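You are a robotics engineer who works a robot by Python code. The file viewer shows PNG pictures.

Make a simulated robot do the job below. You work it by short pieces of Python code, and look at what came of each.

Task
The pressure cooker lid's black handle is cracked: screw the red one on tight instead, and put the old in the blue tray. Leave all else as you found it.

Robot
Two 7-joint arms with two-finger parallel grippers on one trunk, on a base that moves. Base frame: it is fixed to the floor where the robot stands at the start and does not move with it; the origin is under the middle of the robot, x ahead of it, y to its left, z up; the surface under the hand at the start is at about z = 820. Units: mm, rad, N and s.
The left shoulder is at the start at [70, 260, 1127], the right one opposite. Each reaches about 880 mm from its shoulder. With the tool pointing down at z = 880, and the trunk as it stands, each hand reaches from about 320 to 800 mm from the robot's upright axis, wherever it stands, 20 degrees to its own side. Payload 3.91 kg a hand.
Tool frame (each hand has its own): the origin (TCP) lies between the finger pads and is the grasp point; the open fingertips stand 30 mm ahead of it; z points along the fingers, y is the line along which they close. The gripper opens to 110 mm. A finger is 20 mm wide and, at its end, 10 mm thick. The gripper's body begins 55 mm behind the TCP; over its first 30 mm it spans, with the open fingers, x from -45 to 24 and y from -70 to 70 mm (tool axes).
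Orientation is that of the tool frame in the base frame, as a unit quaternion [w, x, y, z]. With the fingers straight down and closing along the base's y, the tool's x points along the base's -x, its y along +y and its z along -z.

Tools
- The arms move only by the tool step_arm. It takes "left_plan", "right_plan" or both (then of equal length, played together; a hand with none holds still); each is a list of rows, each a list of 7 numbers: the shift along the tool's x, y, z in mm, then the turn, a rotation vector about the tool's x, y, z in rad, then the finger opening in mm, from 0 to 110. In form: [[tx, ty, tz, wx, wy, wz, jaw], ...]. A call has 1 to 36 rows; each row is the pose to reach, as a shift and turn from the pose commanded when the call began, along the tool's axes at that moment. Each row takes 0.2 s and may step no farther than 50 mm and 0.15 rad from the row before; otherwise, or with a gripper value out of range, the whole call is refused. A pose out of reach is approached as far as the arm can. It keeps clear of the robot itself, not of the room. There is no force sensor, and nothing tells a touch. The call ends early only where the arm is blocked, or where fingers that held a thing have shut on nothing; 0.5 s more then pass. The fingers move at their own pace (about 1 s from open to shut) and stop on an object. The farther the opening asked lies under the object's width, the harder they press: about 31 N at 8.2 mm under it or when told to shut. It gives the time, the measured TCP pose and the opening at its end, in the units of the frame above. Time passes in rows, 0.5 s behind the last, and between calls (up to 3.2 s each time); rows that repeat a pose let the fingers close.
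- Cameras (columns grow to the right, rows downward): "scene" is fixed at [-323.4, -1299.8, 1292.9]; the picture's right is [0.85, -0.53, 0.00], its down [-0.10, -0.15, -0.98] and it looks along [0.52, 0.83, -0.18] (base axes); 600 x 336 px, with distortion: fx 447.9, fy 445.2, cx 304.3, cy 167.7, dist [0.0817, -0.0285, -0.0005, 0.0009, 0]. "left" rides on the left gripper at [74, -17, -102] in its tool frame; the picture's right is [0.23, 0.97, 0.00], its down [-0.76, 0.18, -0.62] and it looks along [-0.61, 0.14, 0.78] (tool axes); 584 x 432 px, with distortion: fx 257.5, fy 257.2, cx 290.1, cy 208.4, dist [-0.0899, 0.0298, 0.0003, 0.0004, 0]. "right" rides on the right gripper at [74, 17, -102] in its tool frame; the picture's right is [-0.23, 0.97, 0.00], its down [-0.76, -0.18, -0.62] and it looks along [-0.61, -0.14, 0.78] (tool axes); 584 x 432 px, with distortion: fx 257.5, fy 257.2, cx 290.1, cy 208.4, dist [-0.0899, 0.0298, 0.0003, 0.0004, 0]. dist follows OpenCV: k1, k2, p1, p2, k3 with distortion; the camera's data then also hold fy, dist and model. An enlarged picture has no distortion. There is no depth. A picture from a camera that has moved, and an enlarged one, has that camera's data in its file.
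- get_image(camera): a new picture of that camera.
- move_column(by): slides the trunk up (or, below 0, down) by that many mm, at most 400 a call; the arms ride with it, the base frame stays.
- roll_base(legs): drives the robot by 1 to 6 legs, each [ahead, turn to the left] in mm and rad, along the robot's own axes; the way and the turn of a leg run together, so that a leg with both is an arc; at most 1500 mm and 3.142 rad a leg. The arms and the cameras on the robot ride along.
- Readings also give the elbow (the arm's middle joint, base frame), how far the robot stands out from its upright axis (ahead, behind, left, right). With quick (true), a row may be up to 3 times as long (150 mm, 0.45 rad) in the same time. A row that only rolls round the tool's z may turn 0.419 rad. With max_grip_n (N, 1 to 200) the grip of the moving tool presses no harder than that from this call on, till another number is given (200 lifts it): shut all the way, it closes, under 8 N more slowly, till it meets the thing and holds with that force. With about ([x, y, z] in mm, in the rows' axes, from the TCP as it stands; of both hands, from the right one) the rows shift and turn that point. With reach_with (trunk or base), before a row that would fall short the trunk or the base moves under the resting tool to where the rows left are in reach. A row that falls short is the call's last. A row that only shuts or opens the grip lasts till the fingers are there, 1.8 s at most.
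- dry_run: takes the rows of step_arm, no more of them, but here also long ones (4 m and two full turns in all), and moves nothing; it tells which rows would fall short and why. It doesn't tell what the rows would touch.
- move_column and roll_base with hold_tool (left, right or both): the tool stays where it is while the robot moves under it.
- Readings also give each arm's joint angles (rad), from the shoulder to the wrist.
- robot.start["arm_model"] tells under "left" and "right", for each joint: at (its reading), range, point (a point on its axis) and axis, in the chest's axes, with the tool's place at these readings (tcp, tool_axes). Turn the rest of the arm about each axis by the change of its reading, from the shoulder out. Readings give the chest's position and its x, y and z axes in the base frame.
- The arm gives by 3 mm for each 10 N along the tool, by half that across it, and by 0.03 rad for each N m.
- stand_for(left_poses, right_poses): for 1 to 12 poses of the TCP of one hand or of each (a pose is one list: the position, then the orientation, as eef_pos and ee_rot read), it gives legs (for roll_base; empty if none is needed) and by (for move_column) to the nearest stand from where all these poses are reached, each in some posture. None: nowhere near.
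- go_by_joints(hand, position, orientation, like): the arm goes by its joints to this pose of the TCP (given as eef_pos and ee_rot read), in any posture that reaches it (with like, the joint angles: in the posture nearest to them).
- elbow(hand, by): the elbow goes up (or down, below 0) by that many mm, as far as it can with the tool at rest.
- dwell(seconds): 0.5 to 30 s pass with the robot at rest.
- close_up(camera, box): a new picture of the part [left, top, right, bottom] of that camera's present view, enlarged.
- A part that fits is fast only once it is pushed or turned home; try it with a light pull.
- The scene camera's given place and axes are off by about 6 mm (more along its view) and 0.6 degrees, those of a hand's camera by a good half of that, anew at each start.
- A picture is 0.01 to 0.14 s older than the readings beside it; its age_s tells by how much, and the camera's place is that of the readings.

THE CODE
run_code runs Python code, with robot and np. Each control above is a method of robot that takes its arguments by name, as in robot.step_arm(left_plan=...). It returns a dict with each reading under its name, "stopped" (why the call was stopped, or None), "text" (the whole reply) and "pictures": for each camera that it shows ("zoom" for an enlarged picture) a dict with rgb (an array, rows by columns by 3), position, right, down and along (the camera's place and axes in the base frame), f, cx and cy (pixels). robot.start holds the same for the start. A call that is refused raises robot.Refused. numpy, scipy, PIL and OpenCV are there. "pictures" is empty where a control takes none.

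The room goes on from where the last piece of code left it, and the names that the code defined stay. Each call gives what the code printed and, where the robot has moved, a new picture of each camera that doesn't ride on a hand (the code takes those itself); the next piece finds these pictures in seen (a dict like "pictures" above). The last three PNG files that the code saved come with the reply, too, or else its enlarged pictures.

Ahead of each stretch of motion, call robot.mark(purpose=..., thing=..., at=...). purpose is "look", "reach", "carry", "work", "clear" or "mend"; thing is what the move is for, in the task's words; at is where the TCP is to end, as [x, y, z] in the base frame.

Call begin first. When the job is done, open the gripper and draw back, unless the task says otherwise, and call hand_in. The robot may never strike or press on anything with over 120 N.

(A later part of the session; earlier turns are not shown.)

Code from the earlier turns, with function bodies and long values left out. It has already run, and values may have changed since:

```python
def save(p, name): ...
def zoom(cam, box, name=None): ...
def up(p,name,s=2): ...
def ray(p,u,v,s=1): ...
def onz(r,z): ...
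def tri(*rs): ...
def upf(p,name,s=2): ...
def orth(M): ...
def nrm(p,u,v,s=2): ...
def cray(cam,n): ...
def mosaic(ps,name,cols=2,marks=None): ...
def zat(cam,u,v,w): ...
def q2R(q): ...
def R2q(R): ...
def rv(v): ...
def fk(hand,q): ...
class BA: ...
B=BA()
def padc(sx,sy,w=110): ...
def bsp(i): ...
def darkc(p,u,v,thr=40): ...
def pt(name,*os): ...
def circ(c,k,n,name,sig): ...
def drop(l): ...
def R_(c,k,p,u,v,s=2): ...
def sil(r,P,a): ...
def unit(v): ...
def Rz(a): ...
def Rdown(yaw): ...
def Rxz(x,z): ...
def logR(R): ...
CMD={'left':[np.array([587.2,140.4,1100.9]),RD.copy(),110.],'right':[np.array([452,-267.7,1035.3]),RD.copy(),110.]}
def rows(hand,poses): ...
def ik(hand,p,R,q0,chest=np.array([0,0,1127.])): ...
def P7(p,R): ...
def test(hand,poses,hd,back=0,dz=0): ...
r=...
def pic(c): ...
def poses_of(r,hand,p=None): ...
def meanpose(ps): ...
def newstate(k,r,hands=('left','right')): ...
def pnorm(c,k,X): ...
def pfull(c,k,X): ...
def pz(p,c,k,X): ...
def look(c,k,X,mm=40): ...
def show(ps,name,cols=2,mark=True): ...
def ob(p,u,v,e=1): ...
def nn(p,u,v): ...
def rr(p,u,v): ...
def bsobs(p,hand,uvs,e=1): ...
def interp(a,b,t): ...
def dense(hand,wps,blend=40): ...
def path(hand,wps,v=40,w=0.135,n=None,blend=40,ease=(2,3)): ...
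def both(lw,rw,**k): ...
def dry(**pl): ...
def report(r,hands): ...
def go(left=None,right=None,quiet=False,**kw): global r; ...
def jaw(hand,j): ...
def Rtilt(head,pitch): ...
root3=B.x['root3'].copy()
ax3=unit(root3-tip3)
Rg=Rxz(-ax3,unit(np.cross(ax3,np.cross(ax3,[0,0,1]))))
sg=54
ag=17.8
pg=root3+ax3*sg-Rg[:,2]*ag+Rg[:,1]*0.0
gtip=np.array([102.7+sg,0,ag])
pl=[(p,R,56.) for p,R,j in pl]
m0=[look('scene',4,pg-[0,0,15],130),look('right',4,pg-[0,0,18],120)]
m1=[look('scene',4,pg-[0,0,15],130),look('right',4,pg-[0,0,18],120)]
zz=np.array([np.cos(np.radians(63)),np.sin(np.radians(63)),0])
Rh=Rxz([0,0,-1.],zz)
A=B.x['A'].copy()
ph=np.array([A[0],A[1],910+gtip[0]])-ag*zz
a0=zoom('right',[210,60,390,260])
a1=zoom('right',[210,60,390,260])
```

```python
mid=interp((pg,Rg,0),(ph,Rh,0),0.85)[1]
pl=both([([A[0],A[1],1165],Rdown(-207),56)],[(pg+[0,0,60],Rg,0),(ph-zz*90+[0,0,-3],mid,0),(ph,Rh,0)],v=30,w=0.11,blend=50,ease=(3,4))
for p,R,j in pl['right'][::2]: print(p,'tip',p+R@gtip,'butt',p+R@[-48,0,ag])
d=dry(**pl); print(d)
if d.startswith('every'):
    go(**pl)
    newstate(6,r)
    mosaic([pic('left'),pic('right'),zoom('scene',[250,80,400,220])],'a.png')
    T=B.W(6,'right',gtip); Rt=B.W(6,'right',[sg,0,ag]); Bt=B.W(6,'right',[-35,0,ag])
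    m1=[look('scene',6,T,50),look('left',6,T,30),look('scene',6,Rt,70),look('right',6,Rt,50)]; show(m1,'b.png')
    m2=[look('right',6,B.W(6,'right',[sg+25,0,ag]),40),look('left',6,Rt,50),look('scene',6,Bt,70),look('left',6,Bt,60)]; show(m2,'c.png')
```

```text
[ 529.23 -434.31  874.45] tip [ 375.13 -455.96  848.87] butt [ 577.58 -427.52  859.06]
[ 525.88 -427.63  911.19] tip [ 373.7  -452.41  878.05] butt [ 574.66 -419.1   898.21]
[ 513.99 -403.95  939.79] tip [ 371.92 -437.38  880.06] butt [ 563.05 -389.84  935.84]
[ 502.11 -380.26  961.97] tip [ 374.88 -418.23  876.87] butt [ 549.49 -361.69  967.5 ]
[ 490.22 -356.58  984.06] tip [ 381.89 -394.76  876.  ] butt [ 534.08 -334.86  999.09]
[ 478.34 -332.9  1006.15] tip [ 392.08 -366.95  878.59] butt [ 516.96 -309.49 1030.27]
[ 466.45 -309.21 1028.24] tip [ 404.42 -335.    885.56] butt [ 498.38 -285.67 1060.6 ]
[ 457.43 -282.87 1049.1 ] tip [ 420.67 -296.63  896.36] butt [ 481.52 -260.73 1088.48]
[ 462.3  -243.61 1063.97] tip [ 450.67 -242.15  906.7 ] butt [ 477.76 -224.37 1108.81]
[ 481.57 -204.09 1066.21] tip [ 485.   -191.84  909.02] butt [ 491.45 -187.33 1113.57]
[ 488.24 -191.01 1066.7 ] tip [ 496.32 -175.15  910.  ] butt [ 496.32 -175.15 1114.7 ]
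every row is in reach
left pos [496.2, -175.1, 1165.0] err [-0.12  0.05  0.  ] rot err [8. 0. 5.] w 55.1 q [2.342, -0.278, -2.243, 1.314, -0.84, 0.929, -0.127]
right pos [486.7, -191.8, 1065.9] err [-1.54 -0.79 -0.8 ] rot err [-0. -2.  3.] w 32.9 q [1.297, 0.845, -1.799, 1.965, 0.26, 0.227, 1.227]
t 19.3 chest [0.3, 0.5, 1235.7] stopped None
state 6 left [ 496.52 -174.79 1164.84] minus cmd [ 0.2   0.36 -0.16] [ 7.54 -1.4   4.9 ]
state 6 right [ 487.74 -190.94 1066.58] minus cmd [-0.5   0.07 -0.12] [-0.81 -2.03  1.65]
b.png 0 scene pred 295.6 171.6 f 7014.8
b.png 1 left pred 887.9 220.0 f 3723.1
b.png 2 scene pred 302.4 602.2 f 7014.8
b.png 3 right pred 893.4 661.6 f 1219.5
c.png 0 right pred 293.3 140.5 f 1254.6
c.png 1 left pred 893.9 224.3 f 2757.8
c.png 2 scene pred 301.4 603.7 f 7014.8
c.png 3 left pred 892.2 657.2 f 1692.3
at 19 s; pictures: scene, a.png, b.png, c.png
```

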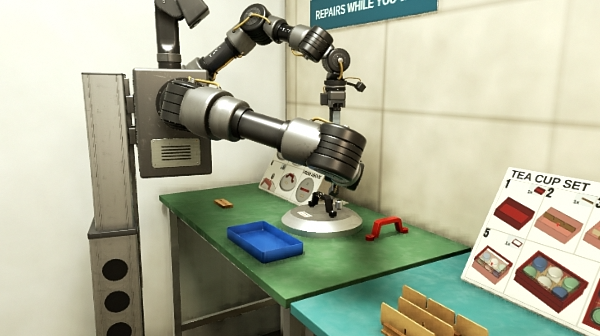

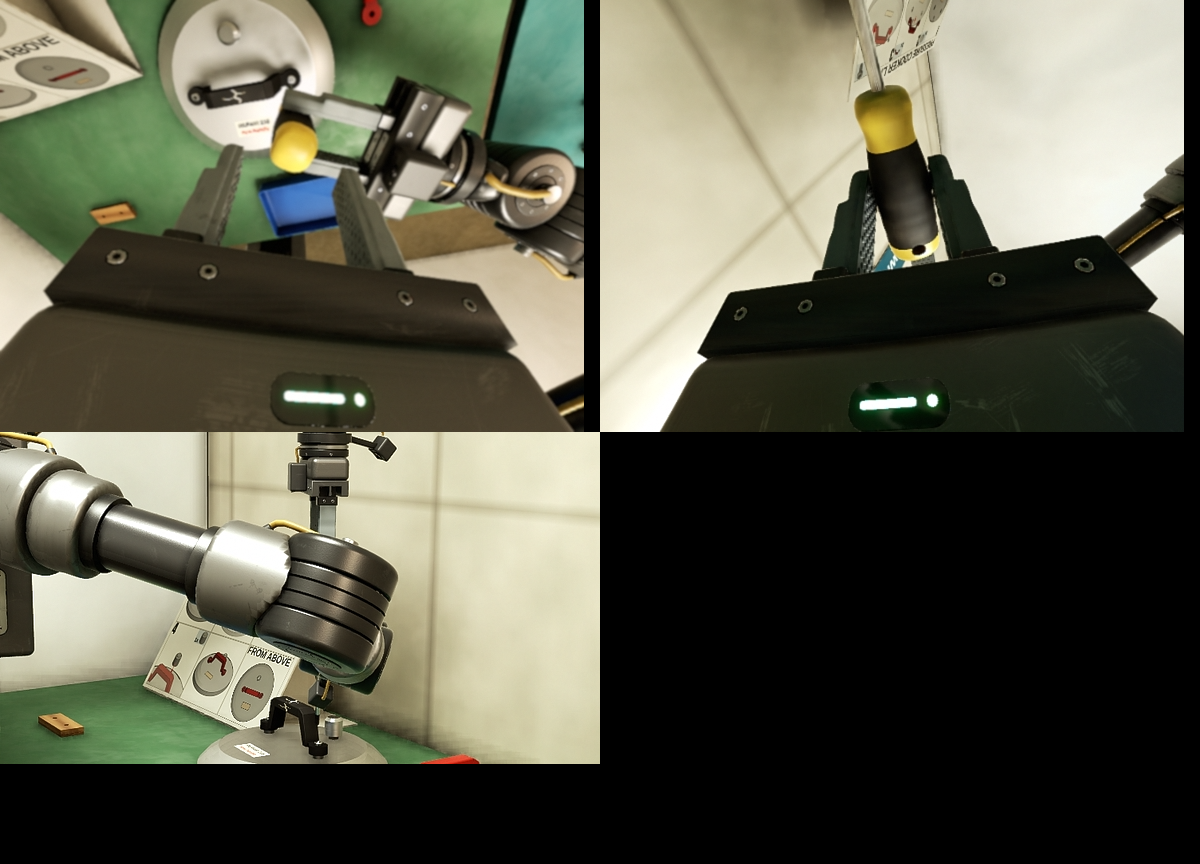

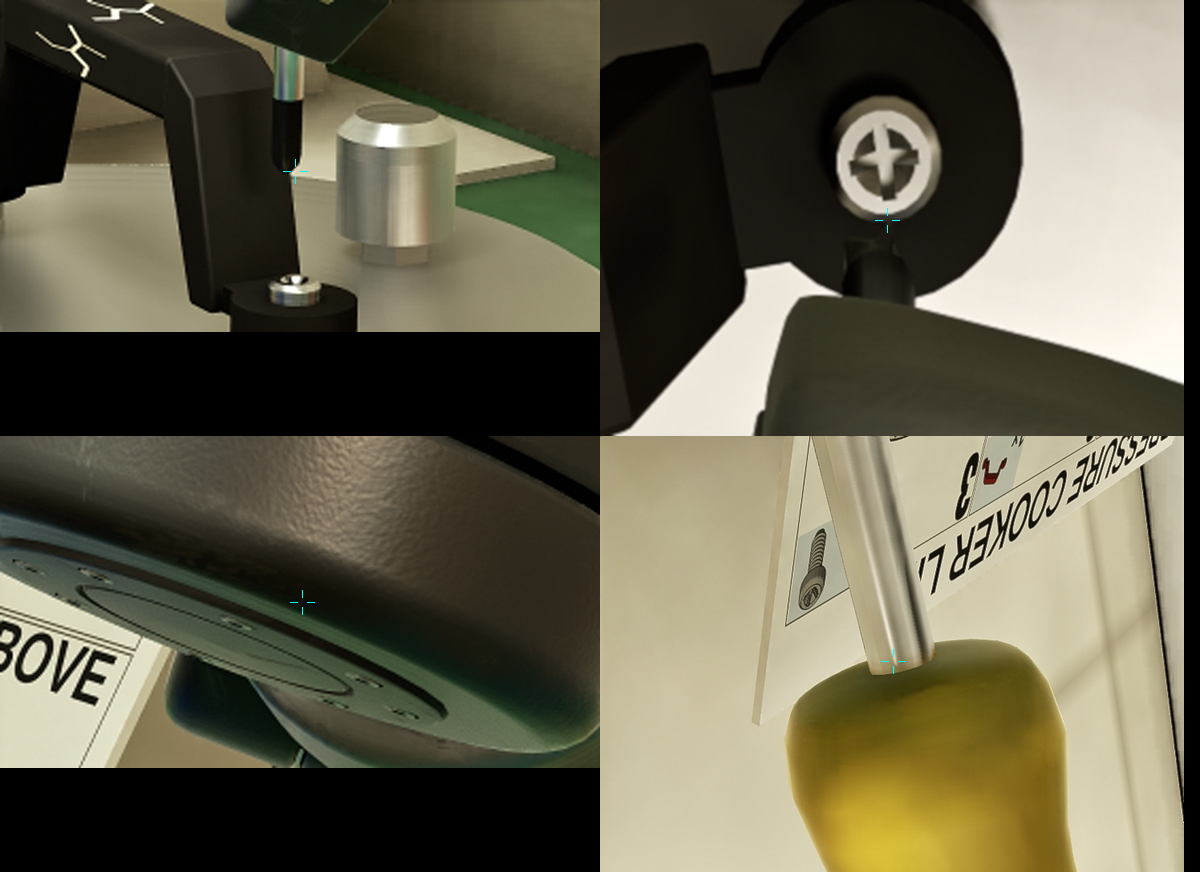

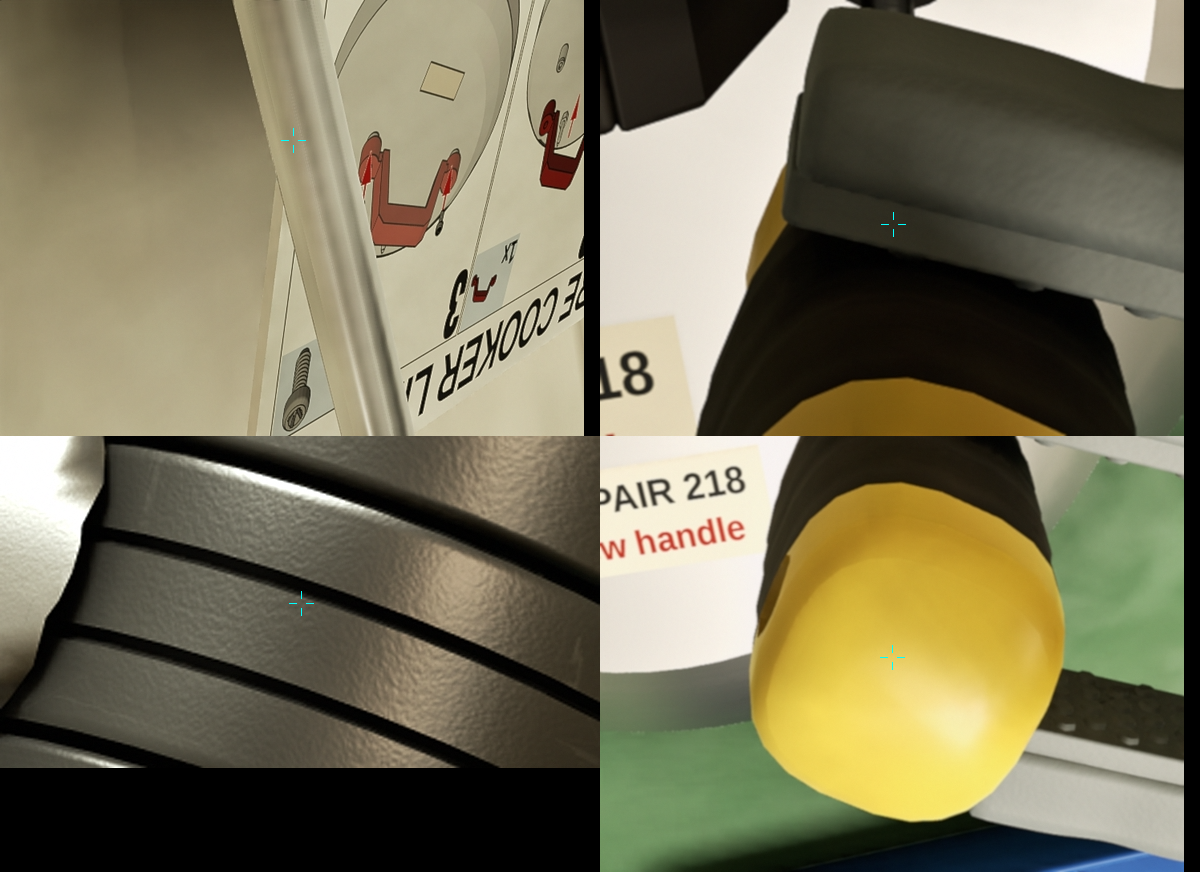

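```python
def gam(p,g=0.5):
    p['rgb']=(255*(p['rgb']/255.)**g).astype(np.uint8); return p
m3=[gam(look('left',6,T,20)),look('left',6,'B'),look('left',6,'valve'),look('left',6,'r1')]; show(m3,'a.png')
m4=[look('left',6,'lab2'),look('right',6,Bt,60),look('scene',6,B.W(6,'left',[0,0,-40]),130),gam(look('right',6,B.W(6,'right',[0,0,ag]),90))]; show(m4,'b.png')
```

```text
a.png 0 left pred 287.9 220.0 f 3723.1
a.png 1 left pred 888.8 224.3 f 3723.1
a.png 2 left pred 294.8 660.8 f 3723.1
a.png 3 left pred 894.8 651.3 f 3723.1
b.png 0 left pred 296.7 213.3 f 3723.1
b.png 1 right pred 889.2 215.6 f 1584.7
b.png 2 scene pred 299.1 606.1 f 6161.6
b.png 3 right pred 889.6 656.1 f 911.7
at 19 s; pictures: a.png, b.png
```

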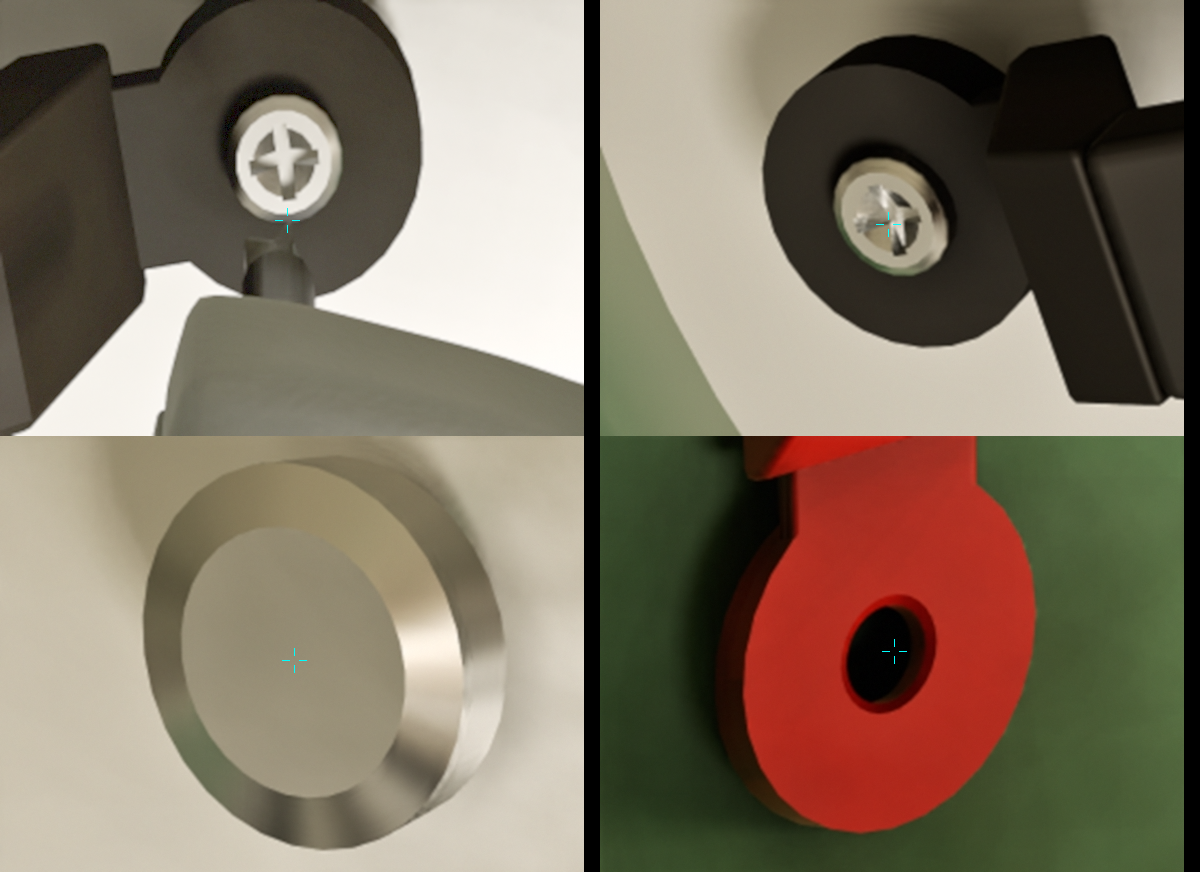

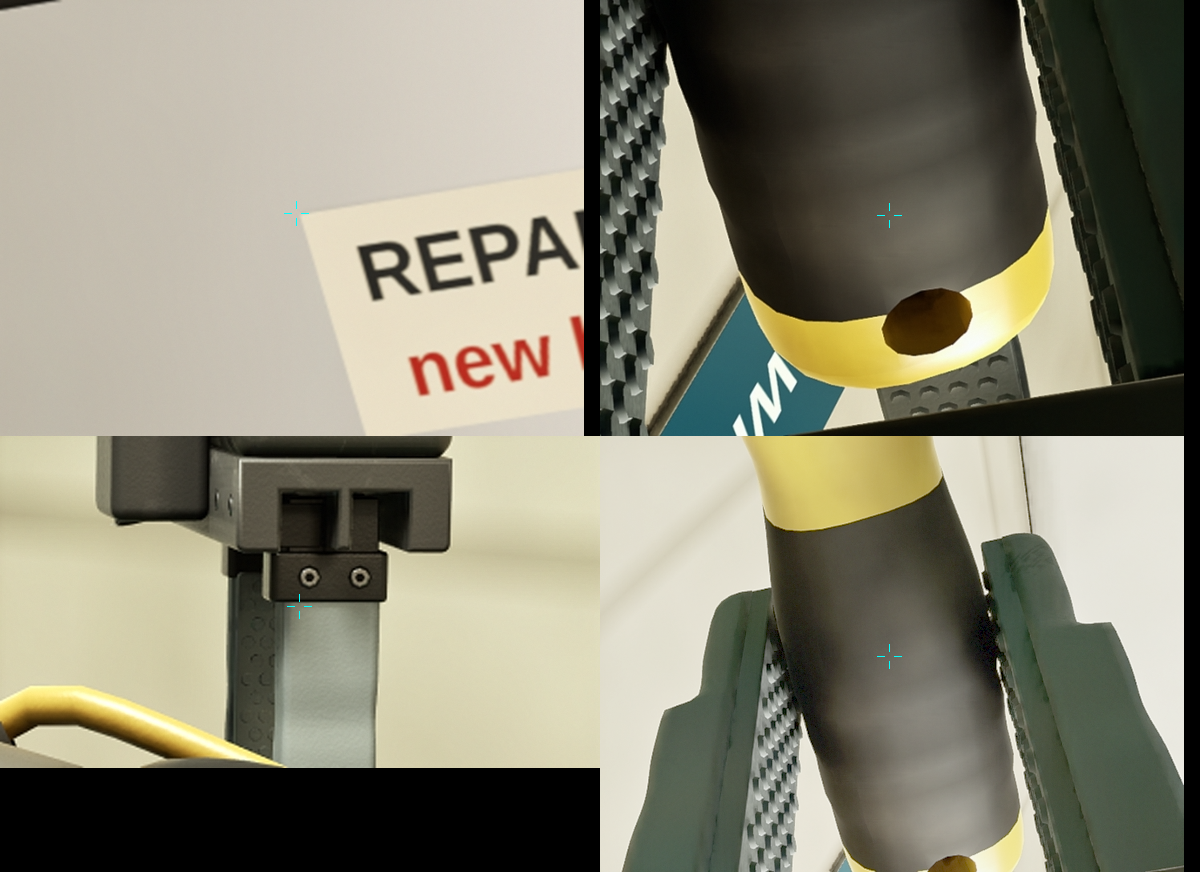

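```python
pt('A',ob(m3[0],284,162,1)); pt('B',ob(m3[1],887.5,219.5,1)); pt('valve',ob(m3[2],293,662,2)); pt('r1',ob(m3[3],889,654,1)); pt('lab2',ob(m4[0],302,213,2))
pt('tip6',ob(m1[0],287,177,1.5),ob(m3[0],272,247,5))
B.add('root6',Rt); pt('root6',ob(m1[3],902,657,4))
B.obs.append(('len6',lambda:(np.linalg.norm(B.x['root6']-B.x['tip6'])-102.7)/0.7))
def onaxis(p,u,v,fa,fb,sig,label):
    n=nn(p,u,v)
    def f():
        o,d=cray(B.cam(p['c'],p['k']),n); a=fa(); m=unit(np.cross(fb()-a,d)); return (o-a)@m/sig
    B.obs.append((label,f))
fa=lambda:B.x['tip6']; fb=lambda:B.x['root6']
onaxis(m2[0],(233+318)/2,0,fa,fb,0.15,'sh1'); onaxis(m2[0],(341+410)/2,430,fa,fb,0.15,'sh2'); onaxis(m1[0],288,60,fa,fb,0.2,'sh3')
B.add('butt6',Bt); pt('butt6',ob(m2[3],907,655,6),ob(m4[1],897,238,12))
B.obs.append(('buttax',lambda:np.cross(unit(B.x['root6']-B.x['tip6']),B.x['butt6']-B.x['root6'])/0.7))
B.solve(); B.pr('Cleft','Cright','Cscene','A','B','tip6','root6','butt6','P6left','P6right')
def inT(k,h,X): p,Q=B.pose(k,h); return Q.T@(np.array(X)-p)
for n in ('tip6','root6','butt6'): print(n,'R',inT(6,'right',B.x[n]),'L',inT(6,'left',B.x[n]))
ax6=unit(B.x['root6']-B.x['tip6'])
print([tuple(map(float,sil(rr(m4[1],u,v),B.x['root6'],ax6))) for u,v in [(668,50),(700,140),(740,272),(1022,30),(1035,125),(1048,210)]])
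o,d=rr(m4[1],927,321); ts=np.linspace(100,200,2001); X=o+ts[:,None]*d; rad=np.linalg.norm(np.cross(X-B.x['root6'],ax6),axis=1); Xh=X[np.argmax(rad<15.8)]; print('hole',inT(6,'right',Xh))
e=[onz(rr(m3[1],u,v),B.x['B'][2])-B.x['B'] for u,v in [(876,185),(898,254),(855,226),(919,213)]]; print(e, [np.degrees(np.arctan2(a[1],a[0])) for a in (e[1]-e[0],e[3]-e[2])])
ol=[(900,482),(950,490),(1000,513),(1050,560),(1064,620),(1060,670),(1025,750),(975,808),(920,821),(860,812),(790,785),(757,735),(750,680),(758,625),(790,555),(815,510),(855,487)]
print(np.array([inT(6,'left',onz(rr(m2[3],u,v),B.x['butt6'][2]))-inT(6,'left',B.x['butt6']) for u,v in ol])[:,:2].T)
```

```text
chi2 78.9 dof 164
  res circlidright0 -2.9250120089427236
Cleft [ 0.25 -0.75  0.86  2.34  2.47  1.65] +- [0.25 0.07 0.52 0.96 0.58 0.31]
Cright [ 5.62 -5.33  0.52  5.35  0.39  7.56] +- [0.25 0.06 0.52 1.06 0.57 0.33]
Cscene [ 8.77  2.24  0.83 -8.94 -0.35 -4.79] +- [1.57 1.54 1.38 0.83 0.82 0.96]
A [ 496.22 -175.13  887.29] +- [0.26 0.24 0.53]
B [507.12 -35.63 887.25] +- [0.29 0.31 0.56]
tip6 [ 494.35 -173.86  908.92] +- [0.37 0.43 0.56]
root6 [ 494.82 -175.46 1011.85] +- [0.53 0.54 0.59]
butt6 [ 495.26 -176.86 1102.03] +- [0.91 0.64 1.87]
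P6left [ 0.02 -0.28  0.56  0.04 -0.03  0.08] +- [0.4  0.36 0.34 0.98 1.07 0.8 ]
P6right [ 0.08  0.12 -0.28  0.01  0.07 -0.  ] +- [0.43 0.55 0.51 1.19 1.18 1.2 ]
tip6 R [157.37   2.19  18.06] L [ -1.95   1.81 256.48]
root6 R [54.44  0.83 16.86] L [ -1.03   2.26 153.54]
butt6 R [-35.73  -0.38  15.83] L [-0.21  2.65 63.35]
[(59.6, -15.9), (70.8, -15.6), (88.8, -15.8), (66.5, 16.4), (78.2, 16.3), (89.7, 16.4)]
hole [-32.6    2.73   0.35]
[array([ 3.14, -0.41,  0.  ]), array([-3.12,  0.45,  0.  ]), array([0.21, 3.3 , 0.  ]), array([-0.15, -3.26,  0.  ])] [np.float64(172.1682512817397), np.float64(-93.15635983037389)]
[[ 17.74  18.1   17.01  13.52   7.72   2.3   -7.55 -15.73 -18.75 -19.16 -17.61 -12.44  -6.28  -0.03   8.05  13.12  16.26]
 [ -5.05  -0.1    5.28  11.46  14.7   15.91  14.94  11.53   5.98  -0.79  -9.03 -13.67 -15.56 -15.86 -14.09 -12.57  -9.22]]
at 19 s; pictures: none, as the robot has not moved
```

```python
def err(k,h):
    P,Q=B.pose(k,h); return P-CMD[h][0], Q@CMD[h][1].T
ep,eR=err(6,'left'); print(ep,logR(eR)*1000)
Pt=B.x['root6']+58*ax6; Rt_=Rxz(Rdown(-207)[:,0],-ax6)
pl=path('left',[(Pt+70*ax6-ep,eR.T@Rt_,52),(Pt-ep,eR.T@Rt_,46)],v=22,blend=15,ease=(2,4))
d=dry(left=pl); print(d,len(pl))
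if d.startswith('every'):
    robot.mark(purpose='reach',thing='screwdriver',at=[float(a) for a in Pt.round(0)])
    go(left=pl)
    newstate(7,r)
    mosaic([pic('left'),pic('right')],'a.png')
    m1=[gam(look('left',7,'tip6',30)),look('left',7,'B'),look('left',7,'lab2'),gam(look('left',7,'butt6',70))]; show(m1,'b.png')
    m2=[gam(look('right',7,B.W(7,'left',[0,23,15]),80)),look('scene',7,'tip6',50)]; show(m2,'c.png')
```

```text
[0.22 0.08 0.4 ] [ 7.58 -1.43  4.99]
every row is in reach 8
left pos [495.7, -176.9, 1069.1] err [ 0.84 -0.46 -0.34] rot err [7. 5. 2.] w 46.1 q [2.142, -0.274, -2.206, 1.358, -0.887, 0.705, -0.127]
t 21.2 chest [0.4, 0.2, 1235.8] stopped None
state 7 left [ 495.31 -176.32 1069.18] minus cmd [ 0.44  0.12 -0.27] [5.72 3.28 1.39]
state 7 right [ 487.71 -191.24 1065.96] minus cmd [-0.52 -0.23 -0.74] [-1.27 -0.89  1.59]
b.png 0 left pred 292.8 219.2 f 3723.1
b.png 1 left pred 898.2 215.6 f 3723.1
b.png 2 left pred 291.7 651.4 f 3723.1
b.png 3 left pred 892.9 649.6 f 823.1
c.png 0 right pred 291.4 220.9 f 838.6
c.png 1 scene pred 900.3 160.6 f 7014.8
at 21 s; pictures: scene, a.png, b.png, c.png
```

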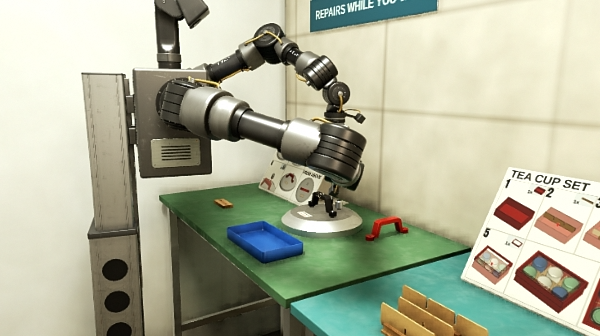

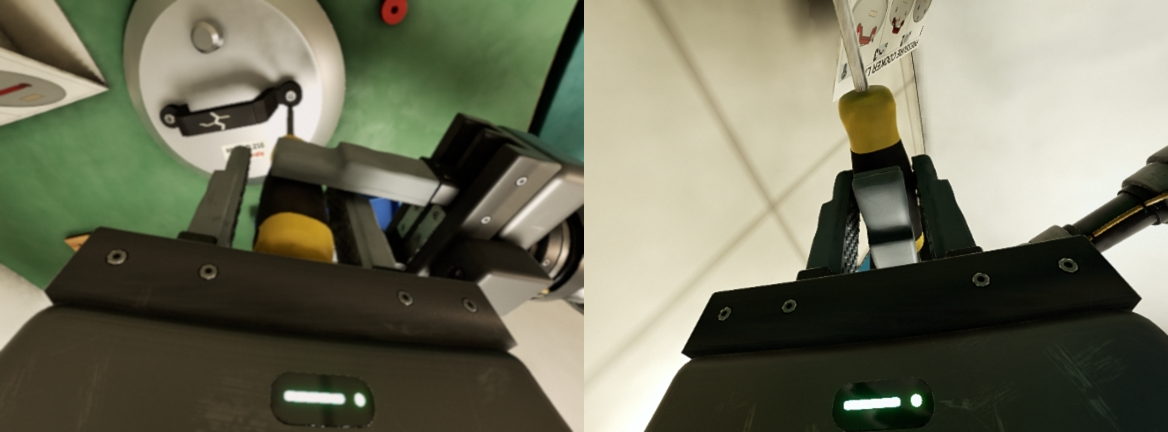

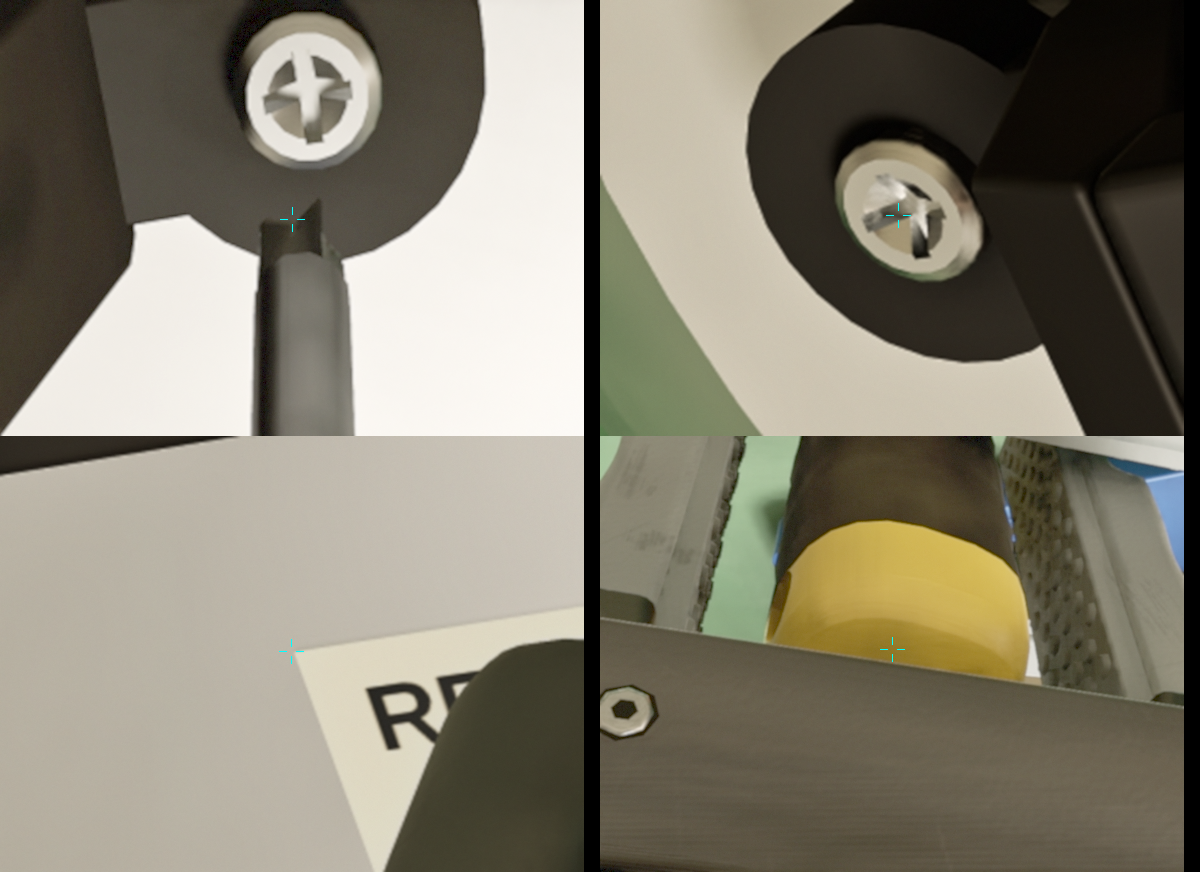

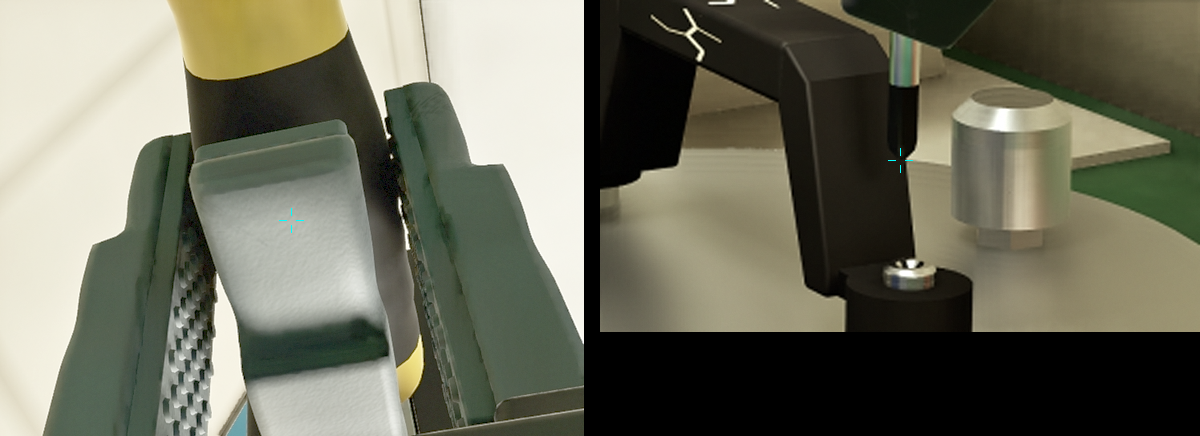

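```python
pt('A',ob(m1[0],308,96,1)); pt('B',ob(m1[1],904,217,1.5)); pt('lab2',ob(m1[2],294,651,2))
pp=m2[0]
for (u,v),sx in (((194,147),1),((345,118),-1)):
    B.see(f'Lpad{sx}:right7','right',7,nn(pp,u,v),lambda sx=sx:B.W(7,'left',padc(sx,1,46.1)),2.5/pp['f'])
def mv(n): return B.W(7,'right',inT(6,'right',B.x[n]))
B.obs.append(('same67',lambda:np.r_[(B.pose(7,'right')[0]-B.pose(6,'right')[0])/0.3,logR(B.pose(7,'right')[1]@B.pose(6,'right')[1].T)/0.0005]))
B.see('tip7s','scene',7,nn(m2[1],902.5,160),lambda:mv('tip6'),1.5/m2[1]['f'])
B.see('tip7l','left',7,nn(m1[0],301,224),lambda:mv('tip6'),6/m1[0]['f'])
onaxis(m1[0],303,430,lambda:mv('tip6'),lambda:mv('root6'),0.1,'sh7')
B.solve(); B.pr('Cleft','Cright','A','B','P7left')
for n in ('tip6','root6','butt6'): print(n,'L',inT(7,'left',mv(n)))
print(err(7,'left')[0],logR(err(7,'left')[1])*1000)
```

```text
chi2 83.8 dof 185
  res circlidright0 -2.9402294786797945
Cleft [ 0.28 -0.75  0.97  2.35  2.42  1.66] +- [0.24 0.07 0.48 0.92 0.56 0.3 ]
Cright [ 5.65 -5.32  0.63  5.39  0.38  7.55] +- [0.24 0.06 0.49 1.03 0.57 0.32]
A [ 496.17 -175.13  887.09] +- [0.22 0.22 0.49]
B [507.05 -35.66 887.03] +- [0.25 0.3  0.52]
P7left [ 0.16  0.    0.3   0.27 -0.09 -0.04] +- [0.3  0.28 0.32 1.06 1.1  0.91]
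tip6 L [  0.33   0.04 160.58]
root6 L [-0.02  0.3  57.72]
butt6 L [ -0.29   0.49 -32.41]
[0.61 0.12 0.03] [5.99 3.19 1.36]
at 21 s; pictures: none, as the robot has not moved
```

```python
go(left=jaw('left',0))
Rs=Rtilt(30,55); ps=np.array([435,-115,0])-30*Rs[:,2]; ps[2]=895.1; print(ps)
p0,R0_,_=CMD['right']
print(r['right_width'])
m1=[gam(look('left',7,'tip6',30)),gam(look('left',7,'butt6',70)),gam(look('right',7,B.W(7,'left',[0,23,15]),80)),look('scene',7,'tip6',50)]; show(m1,'b.png')
CMD['right'][2]=56.
wp=[(p0-85*R0_[:,2],R0_,56),(ps+[-12,-15,45],Rs,56),(ps+[0,0,4],Rs,56)]
pl=path('right',wp,v=30,w=0.12,blend=30,ease=(2,4))
for p,R,j in pl: print(p,'ftipL',p+R@[0,38,30],'ftipR',p+R@[0,-38,30],'bodyR',p+R@[-45,-65,-55],'cam',p+R@[80,12,-102])
print(dry(right=pl))
CMD['right'][2]=0.
```

```text
left pos [495.6, -177.1, 1069.3] err [ 0.74 -0.66 -0.14] rot err [7. 5. 2.] w 29.2 q [2.142, -0.274, -2.206, 1.358, -0.888, 0.707, -0.127]
t 22.2 chest [0.4, 0.3, 1235.8] stopped None
[ 420.1 -123.6  895.1]
32.9
b.png 0 left pred 289.8 222.3 f 3723.1
b.png 1 left pred 891.7 214.0 f 827.9
b.png 2 right pred 291.2 654.5 f 839.0
b.png 3 scene pred 900.5 596.3 f 7014.8
[ 484.94 -197.48 1066.7 ] ftipL [ 464.7  -153.49 1066.7 ] ftipR [ 532.42 -188.   1066.7 ] bodyR [ 517.89 -275.99 1111.7 ] cam [ 427.94 -282.91  986.7 ]
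[ 475.06 -216.88 1066.7 ] ftipL [ 454.82 -172.9  1066.7 ] ftipR [ 522.53 -207.4  1066.7 ] bodyR [ 508.   -295.39 1111.7 ] cam [ 418.06 -302.31  986.7 ]
[ 461.84 -242.73 1066.64] ftipL [ 441.61 -198.74 1066.63] ftipR [ 509.32 -233.26 1066.62] bodyR [ 494.78 -321.24 1111.66] cam [ 404.79 -328.18  986.69]
[ 447.68 -254.21 1056.8 ] ftipL [ 429.25 -209.46 1055.36] ftipR [ 495.43 -246.79 1053.84] bodyR [ 479.82 -331.52 1104.4 ] cam [ 383.12 -341.32  984.75]
[ 442.04 -243.29 1043.53] ftipL [ 425.95 -197.77 1039.96] ftipR [ 489.78 -238.89 1036.77] bodyR [ 473.39 -318.72 1094.55] cam [ 367.94 -331.45  982.83]
[ 437.69 -229.85 1030.25] ftipL [ 423.81 -183.85 1024.35] ftipR [ 484.98 -228.73 1019.96] bodyR [ 468.6  -303.11 1084.59] cam [ 354.84 -317.69  981.59]
[ 433.33 -216.42 1016.98] ftipL [ 421.51 -170.23 1008.57] ftipR [ 479.75 -218.79 1003.44] bodyR [ 464.16 -287.26 1074.48] cam [ 342.66 -302.57  980.85]
[ 428.97 -202.99 1003.71] ftipL [ 419.04 -156.91  992.65] ftipR [ 474.11 -209.01  987.26] bodyR [ 460.07 -271.18 1064.18] cam [ 331.5  -286.09  980.45]
[ 424.62 -189.55  990.44] ftipL [ 416.37 -143.89  976.62] ftipR [ 468.07 -199.36  971.46] bodyR [ 456.34 -254.92 1053.65] cam [ 321.46 -268.31  980.22]
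[ 420.26 -176.12  977.16] ftipL [ 413.46 -131.16  960.52] ftipR [ 461.65 -189.77  956.08] bodyR [ 452.96 -238.51 1042.84] cam [ 312.62 -249.28  979.98]
[ 415.91 -162.68  963.89] ftipL [ 410.31 -118.72  944.39] ftipR [ 454.89 -180.19  941.13] bodyR [ 449.9  -221.99 1031.73] cam [ 305.03 -229.08  979.55]
[ 412.04 -148.64  948.94] ftipL [ 407.39 -105.94  926.59] ftipR [ 448.3  -169.97  924.98] bodyR [ 447.66 -204.79 1018.61] cam [ 299.22 -207.18  977.08]
[ 412.09 -135.03  928.59] ftipL [407.94 -93.4  904.22] ftipR [ 446.22 -159.06  904.06] bodyR [ 449.04 -188.91  999.35] cam [ 298.69 -187.34  965.37]
[ 416.25 -128.41  912.25] ftipL [412.15 -86.9  887.67] ftipR [ 450.15 -152.72  887.67] bodyR [ 453.35 -182.05  983.11] cam [ 302.83 -180.04  949.91]
[ 419.14 -124.81  902.39] ftipL [415.04 -83.29 877.81] ftipR [ 453.04 -149.11  877.81] bodyR [ 456.24 -178.44  973.25] cam [ 305.72 -176.43  940.05]
[ 420.1 -123.6  899.1] ftipL [416.   -82.09 874.53] ftipR [ 454.   -147.91  874.53] bodyR [ 457.2  -177.24  969.96] cam [ 306.68 -175.23  936.77]
every row is in reach
at 22 s; pictures: scene, b.png
```

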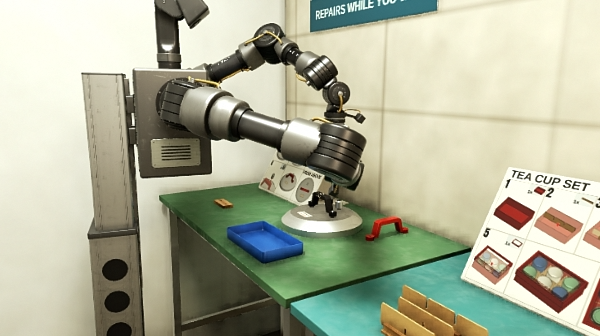

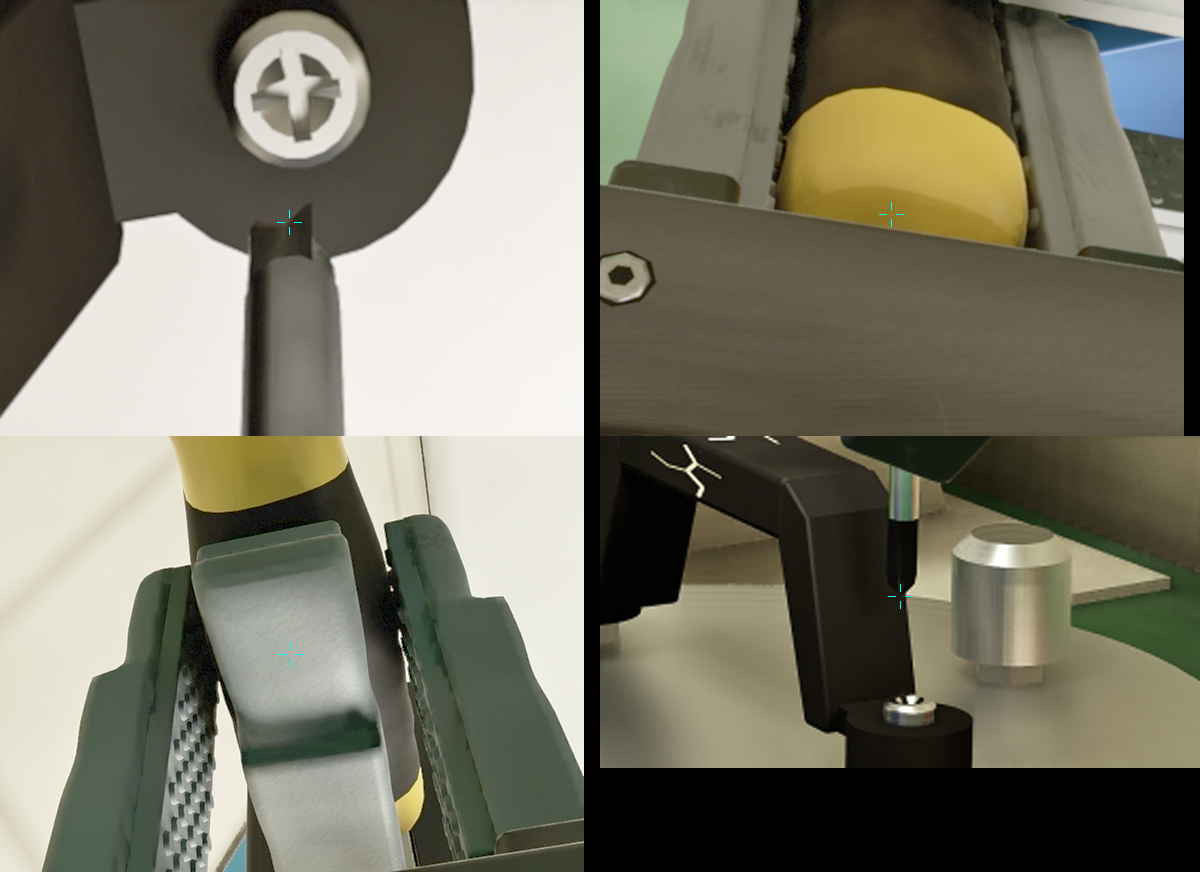

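```python
ep,eR=err(7,'left'); TL=np.array([0.3,0,160.6]); A=B.x['A'].copy()
def tipcmd(X,yaw):
    R=Rdown(yaw); return (np.array(X)-R@TL-ep, eR.T@R, 0.)
robot.mark(purpose='clear',thing='screwdriver',at=[float(a) for a in p0.round(0)])
go(right=jaw('right',56))
robot.mark(purpose='reach',thing='pressure cooker lid',at=[float(a) for a in ps.round(0)])
wp=[(p0-85*R0_[:,2],R0_,56),(ps+[-22,-12,45],Rs,56),(ps+[0,0,3],Rs,56)]
pr_=path('right',wp,v=30,w=0.12,blend=30,ease=(2,4))+[(ps+[0,0,0.5],Rs,56),(ps-[0,0,1.5],Rs,56)]
pl_=jaw('left',0)*9+path('left',[tipcmd(A+[0,0,4],-173.8)],n=len(pr_)-9)
d=dry(left=pl_,right=pr_); print(d)
if d.startswith('every'):
    go(left=pl_,right=pr_)
    newstate(8,r)
    mosaic([pic('left'),pic('right')],'a.png')
    m1=[gam(look('left',8,'A',30)),gam(look('right',8,A+[0,0,4],35),.7),look('scene',8,'A',50),gam(look('right',8,'B',35),.7)]; show(m1,'b.png')
    m2=[look('scene',8,B.W(8,'right',[0,0,30]),120),look('left',8,'valve'),look('left',8,'B'),look('scene',8,B.W(8,'left',[0,0,20]),250)]; show(m2,'c.png')
```

```text
right pos [487.2, -190.5, 1065.9] err [-1.04  0.51 -0.8 ] rot err [ 1. -1.  2.] w 55.7 q [1.295, 0.843, -1.799, 1.963, 0.26, 0.227, 1.229]
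t 23.0 chest [0.4, 0.2, 1235.8] stopped None
every row is in reach
left pos [495.7, -176.0, 1051.2] err [ 0.43 -0.72 -0.46] rot err [6. 1. 1.] w 29.2 q [2.051, -0.237, -2.1, 1.353, -1.03, 0.586, 0.389]
right pos [420.4, -124.4, 894.5] err [ 0.3 -0.8  0.9] rot err [ 2. -1.  1.] w 55.5 q [1.637, 0.202, -2.175, 2.178, -0.677, -0.803, 2.513]
t 27.0 chest [0.1, 0.6, 1235.6] stopped None
state 8 left [ 496.04 -174.74 1051.53] minus cmd [ 0.77  0.55 -0.14] [ 7.77 -0.56  1.38]
state 8 right [ 420.2  -123.17  894.98] minus cmd [0.1  0.43 1.38] [ 1.17 -1.63  0.19]
b.png 0 left pred 290.7 218.9 f 3723.1
b.png 1 right pred 894.5 219.9 f 2876.0
b.png 2 scene pred 294.4 604.6 f 7014.8
b.png 3 right pred 893.6 652.8 f 3723.1
c.png 0 scene pred 297.3 171.6 f 7014.8
c.png 1 left pred 891.6 -65.9 f 2453.2
c.png 2 left pred 295.3 655.1 f 2851.0
c.png 3 scene pred 902.5 602.2 f 3286.2
at 27 s; pictures: scene, a.png, b.png, c.png
```

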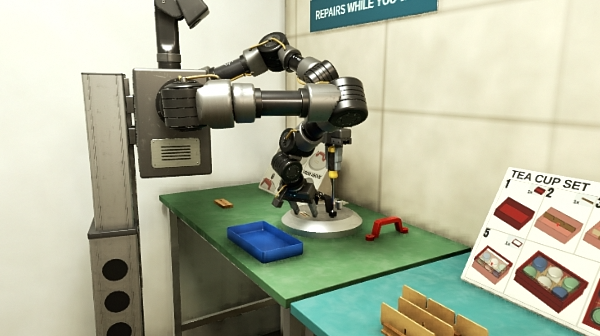

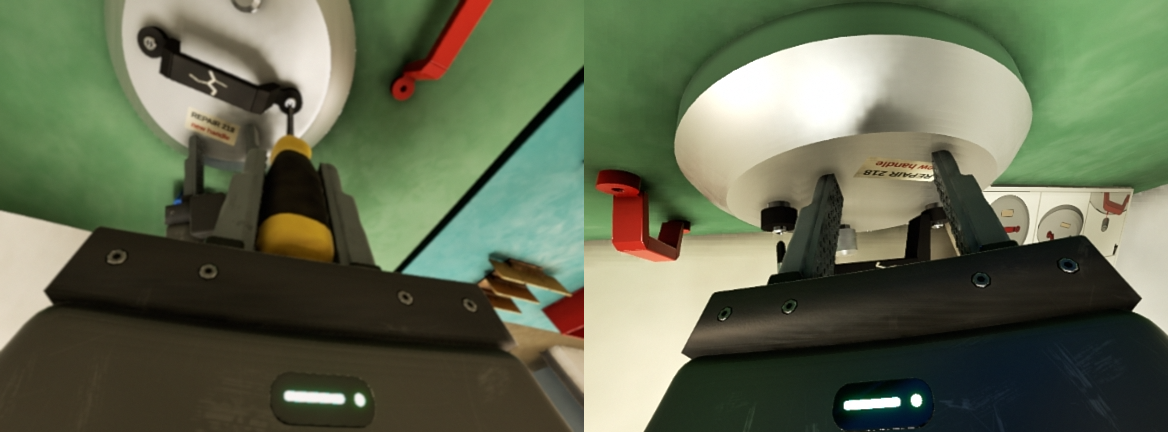

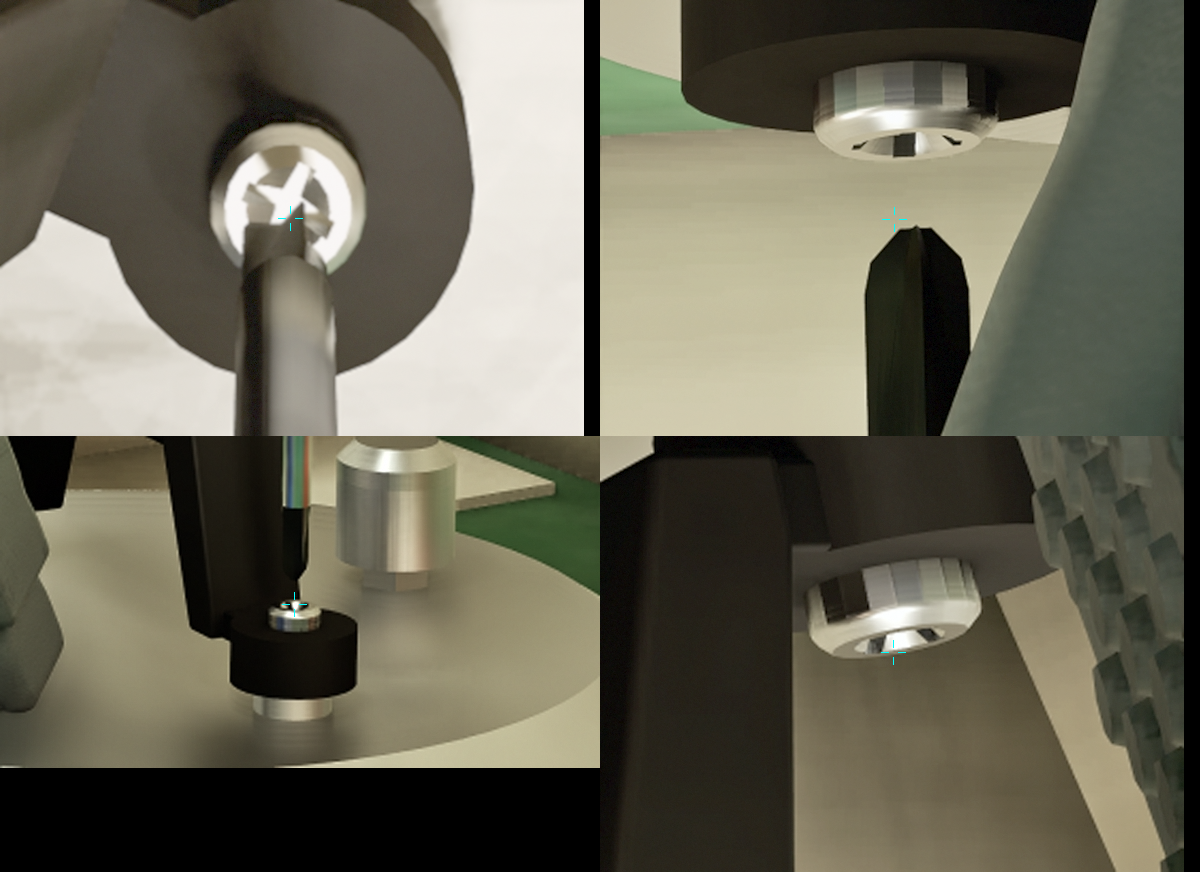

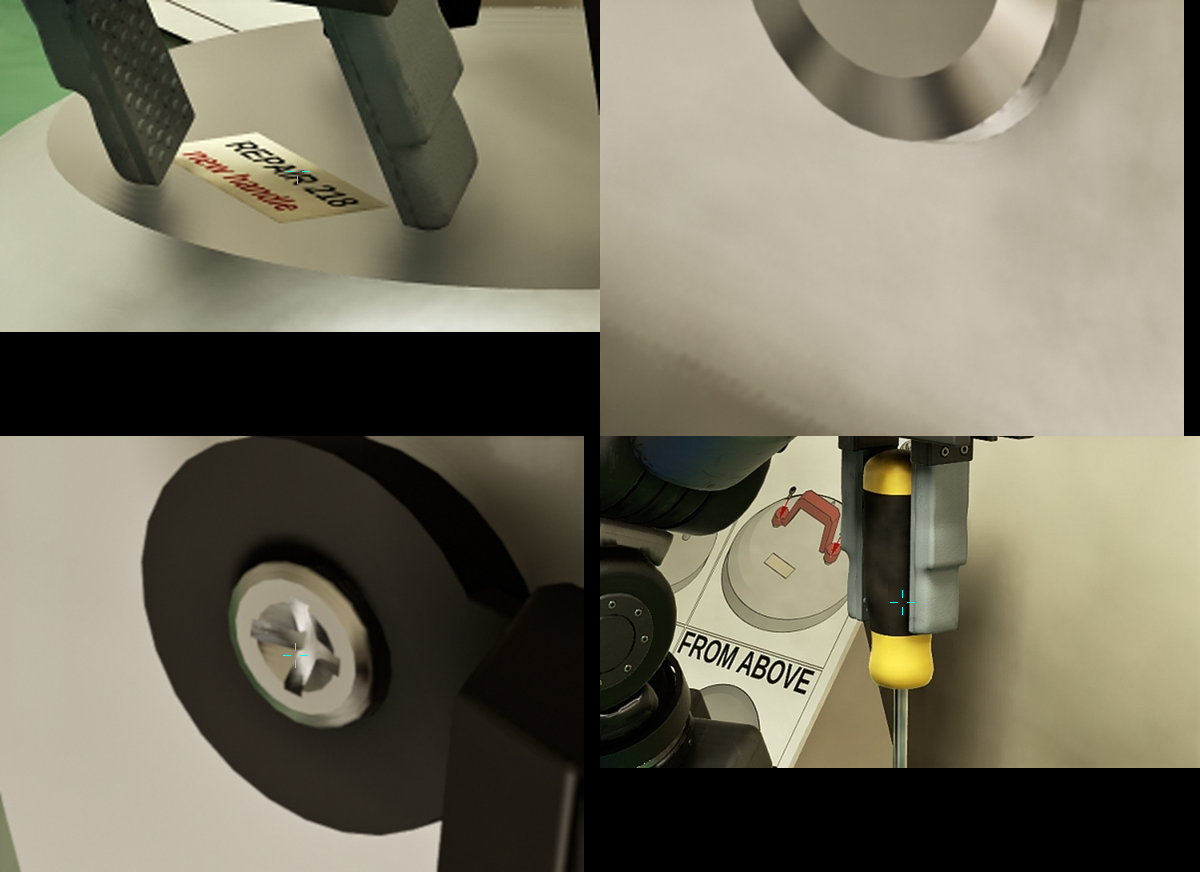

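```python
pt('A',ob(m1[1],906,143,1.5),ob(m1[0],289,207,3)); pt('B',ob(m1[3],899,640,2),ob(m2[2],295,647,2))
pt('tip8',ob(m1[1],915,229,1),ob(m1[2],295.5,581,1))
onaxis(m1[0],286,425,lambda:B.x['tip8'],lambda:B.W(8,'left',[0,0,0]),0.1,'sh8')
pt('lab1',ob(m2[0],389,206,1)); pt('lab2',ob(m2[0],258,133,1.5))
B.solve(); B.pr('Cleft','Cright','Cscene','A','B','tip8','P8left','P8right','lab1')
print('tip in L',inT(8,'left',B.x['tip8']),'off',B.x['tip8']-B.x['A'])
print(err(8,'left')[0],logR(err(8,'left')[1])*1000, 'axis',B.pose(8,'left')[1][:,2]*1000)
def zat_axis(r_,XY):
    o,d=r_; t=(np.array(XY)[:2]-o[:2])@d[:2]/(d[:2]@d[:2]); X=o+t*d; return round(float(X[2]),2), round(float(np.cross(np.r_[unit(d[:2]),0],np.r_[X[:2]-np.array(XY)[:2],0])[2]),2)
print([zat_axis(rr(m1[1],u,v),B.x['A']) for u,v in [(681,90),(813,118),(998,118),(900,229),(931,229),(870,262),(961,260),(865,295),(969,290)]])
def roll(hand,ang,n=None):
    p,R,j=CMD[hand]; n=n or int(np.ceil(abs(ang)/0.415)); return [(p,R@Rz(ang*(i+1)/n),j) for i in range(n)]
print(dry(left=roll('left',-1.9)))
print(robot.dry_run(left_plan=[[0,0,0,0,0,0.4*(i+1),0] for i in range(7)])['text'])
print(r['text'])
```

```text
chi2 97.2 dof 199
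  res circlidright0 -2.867834755497784
Cleft [ 0.29 -0.76  0.82  2.38  2.49  1.67] +- [0.23 0.07 0.45 0.88 0.56 0.3 ]
Cright [ 5.66 -5.32  0.47  5.45  0.41  7.52] +- [0.23 0.06 0.46 0.96 0.56 0.31]
Cscene [ 8.54  2.07  0.67 -8.9  -0.3  -4.82] +- [1.5  1.46 1.31 0.79 0.8  0.87]
A [ 496.23 -175.01  886.91] +- [0.2  0.2  0.44]
B [507.12 -35.49 886.85] +- [0.22 0.27 0.45]
tip8 [ 496.76 -174.6   892.24] +- [0.33 0.22 0.45]
P8left [-0.32 -0.18  0.41 -0.02  0.21 -0.18] +- [0.32 0.29 0.38 1.12 1.15 1.02]
P8right [-0.11 -0.62  0.56  0.04 -0.19 -0.05] +- [0.37 0.26 0.29 1.02 1.19 1.16]
lab1 [ 447.56 -131.08  865.36] +- [0.23 0.23 0.46]
tip in L [  0.48   0.02 159.7 ] off [0.52 0.41 5.33]
[0.45 0.36 0.27] [ 7.76 -0.35  1.21] axis [   3.53    1.77 -999.99]
[(882.89, -12.92), (884.93, -5.39), (885.58, 5.57), (892.32, -0.47), (892.46, 1.35), (894.28, -2.27), (894.56, 3.06), (896.33, -2.6), (896.5, 3.47)]
every row is in reach
every row is in reach
time: 27.0
left_eef_pos: [495.7, -176.0, 1051.2]
left_ee_rot: [0.0, 0.999, 0.054, 0.001]
left_width: 29.2
left_joint angles: [2.051, -0.237, -2.1, 1.353, -1.03, 0.586, 0.389]
left_elbow: [421.7, 53.2, 1391.1]
right_eef_pos: [420.4, -124.4, 894.5]
right_ee_rot: [0.291, -0.247, 0.921, 0.079]
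right_width: 55.5
right_joint angles: [1.637, 0.202, -2.175, 2.178, -0.677, -0.803, 2.513]
right_elbow: [366.3, -402.9, 1244.7]
left joints allow a turn about the tool's z of: [1.92, -2.793]
right joints allow a turn about the tool's z of: [0.524, -5.585]
trunk travel left (down, up): [-746.0, 194.0]
robot x, y, heading: [-3.6, 0.1, -0.223]
stands out: [612.0, 284.0, 329.0, 390.0]
chest position: [0.1, 0.6, 1235.6]
chest axes: [[0.9747, -0.2234, 0.0], [0.2234, 0.9747, 0.0], [0.0, 0.0, 1.0]]
at 27 s; pictures: scene
```

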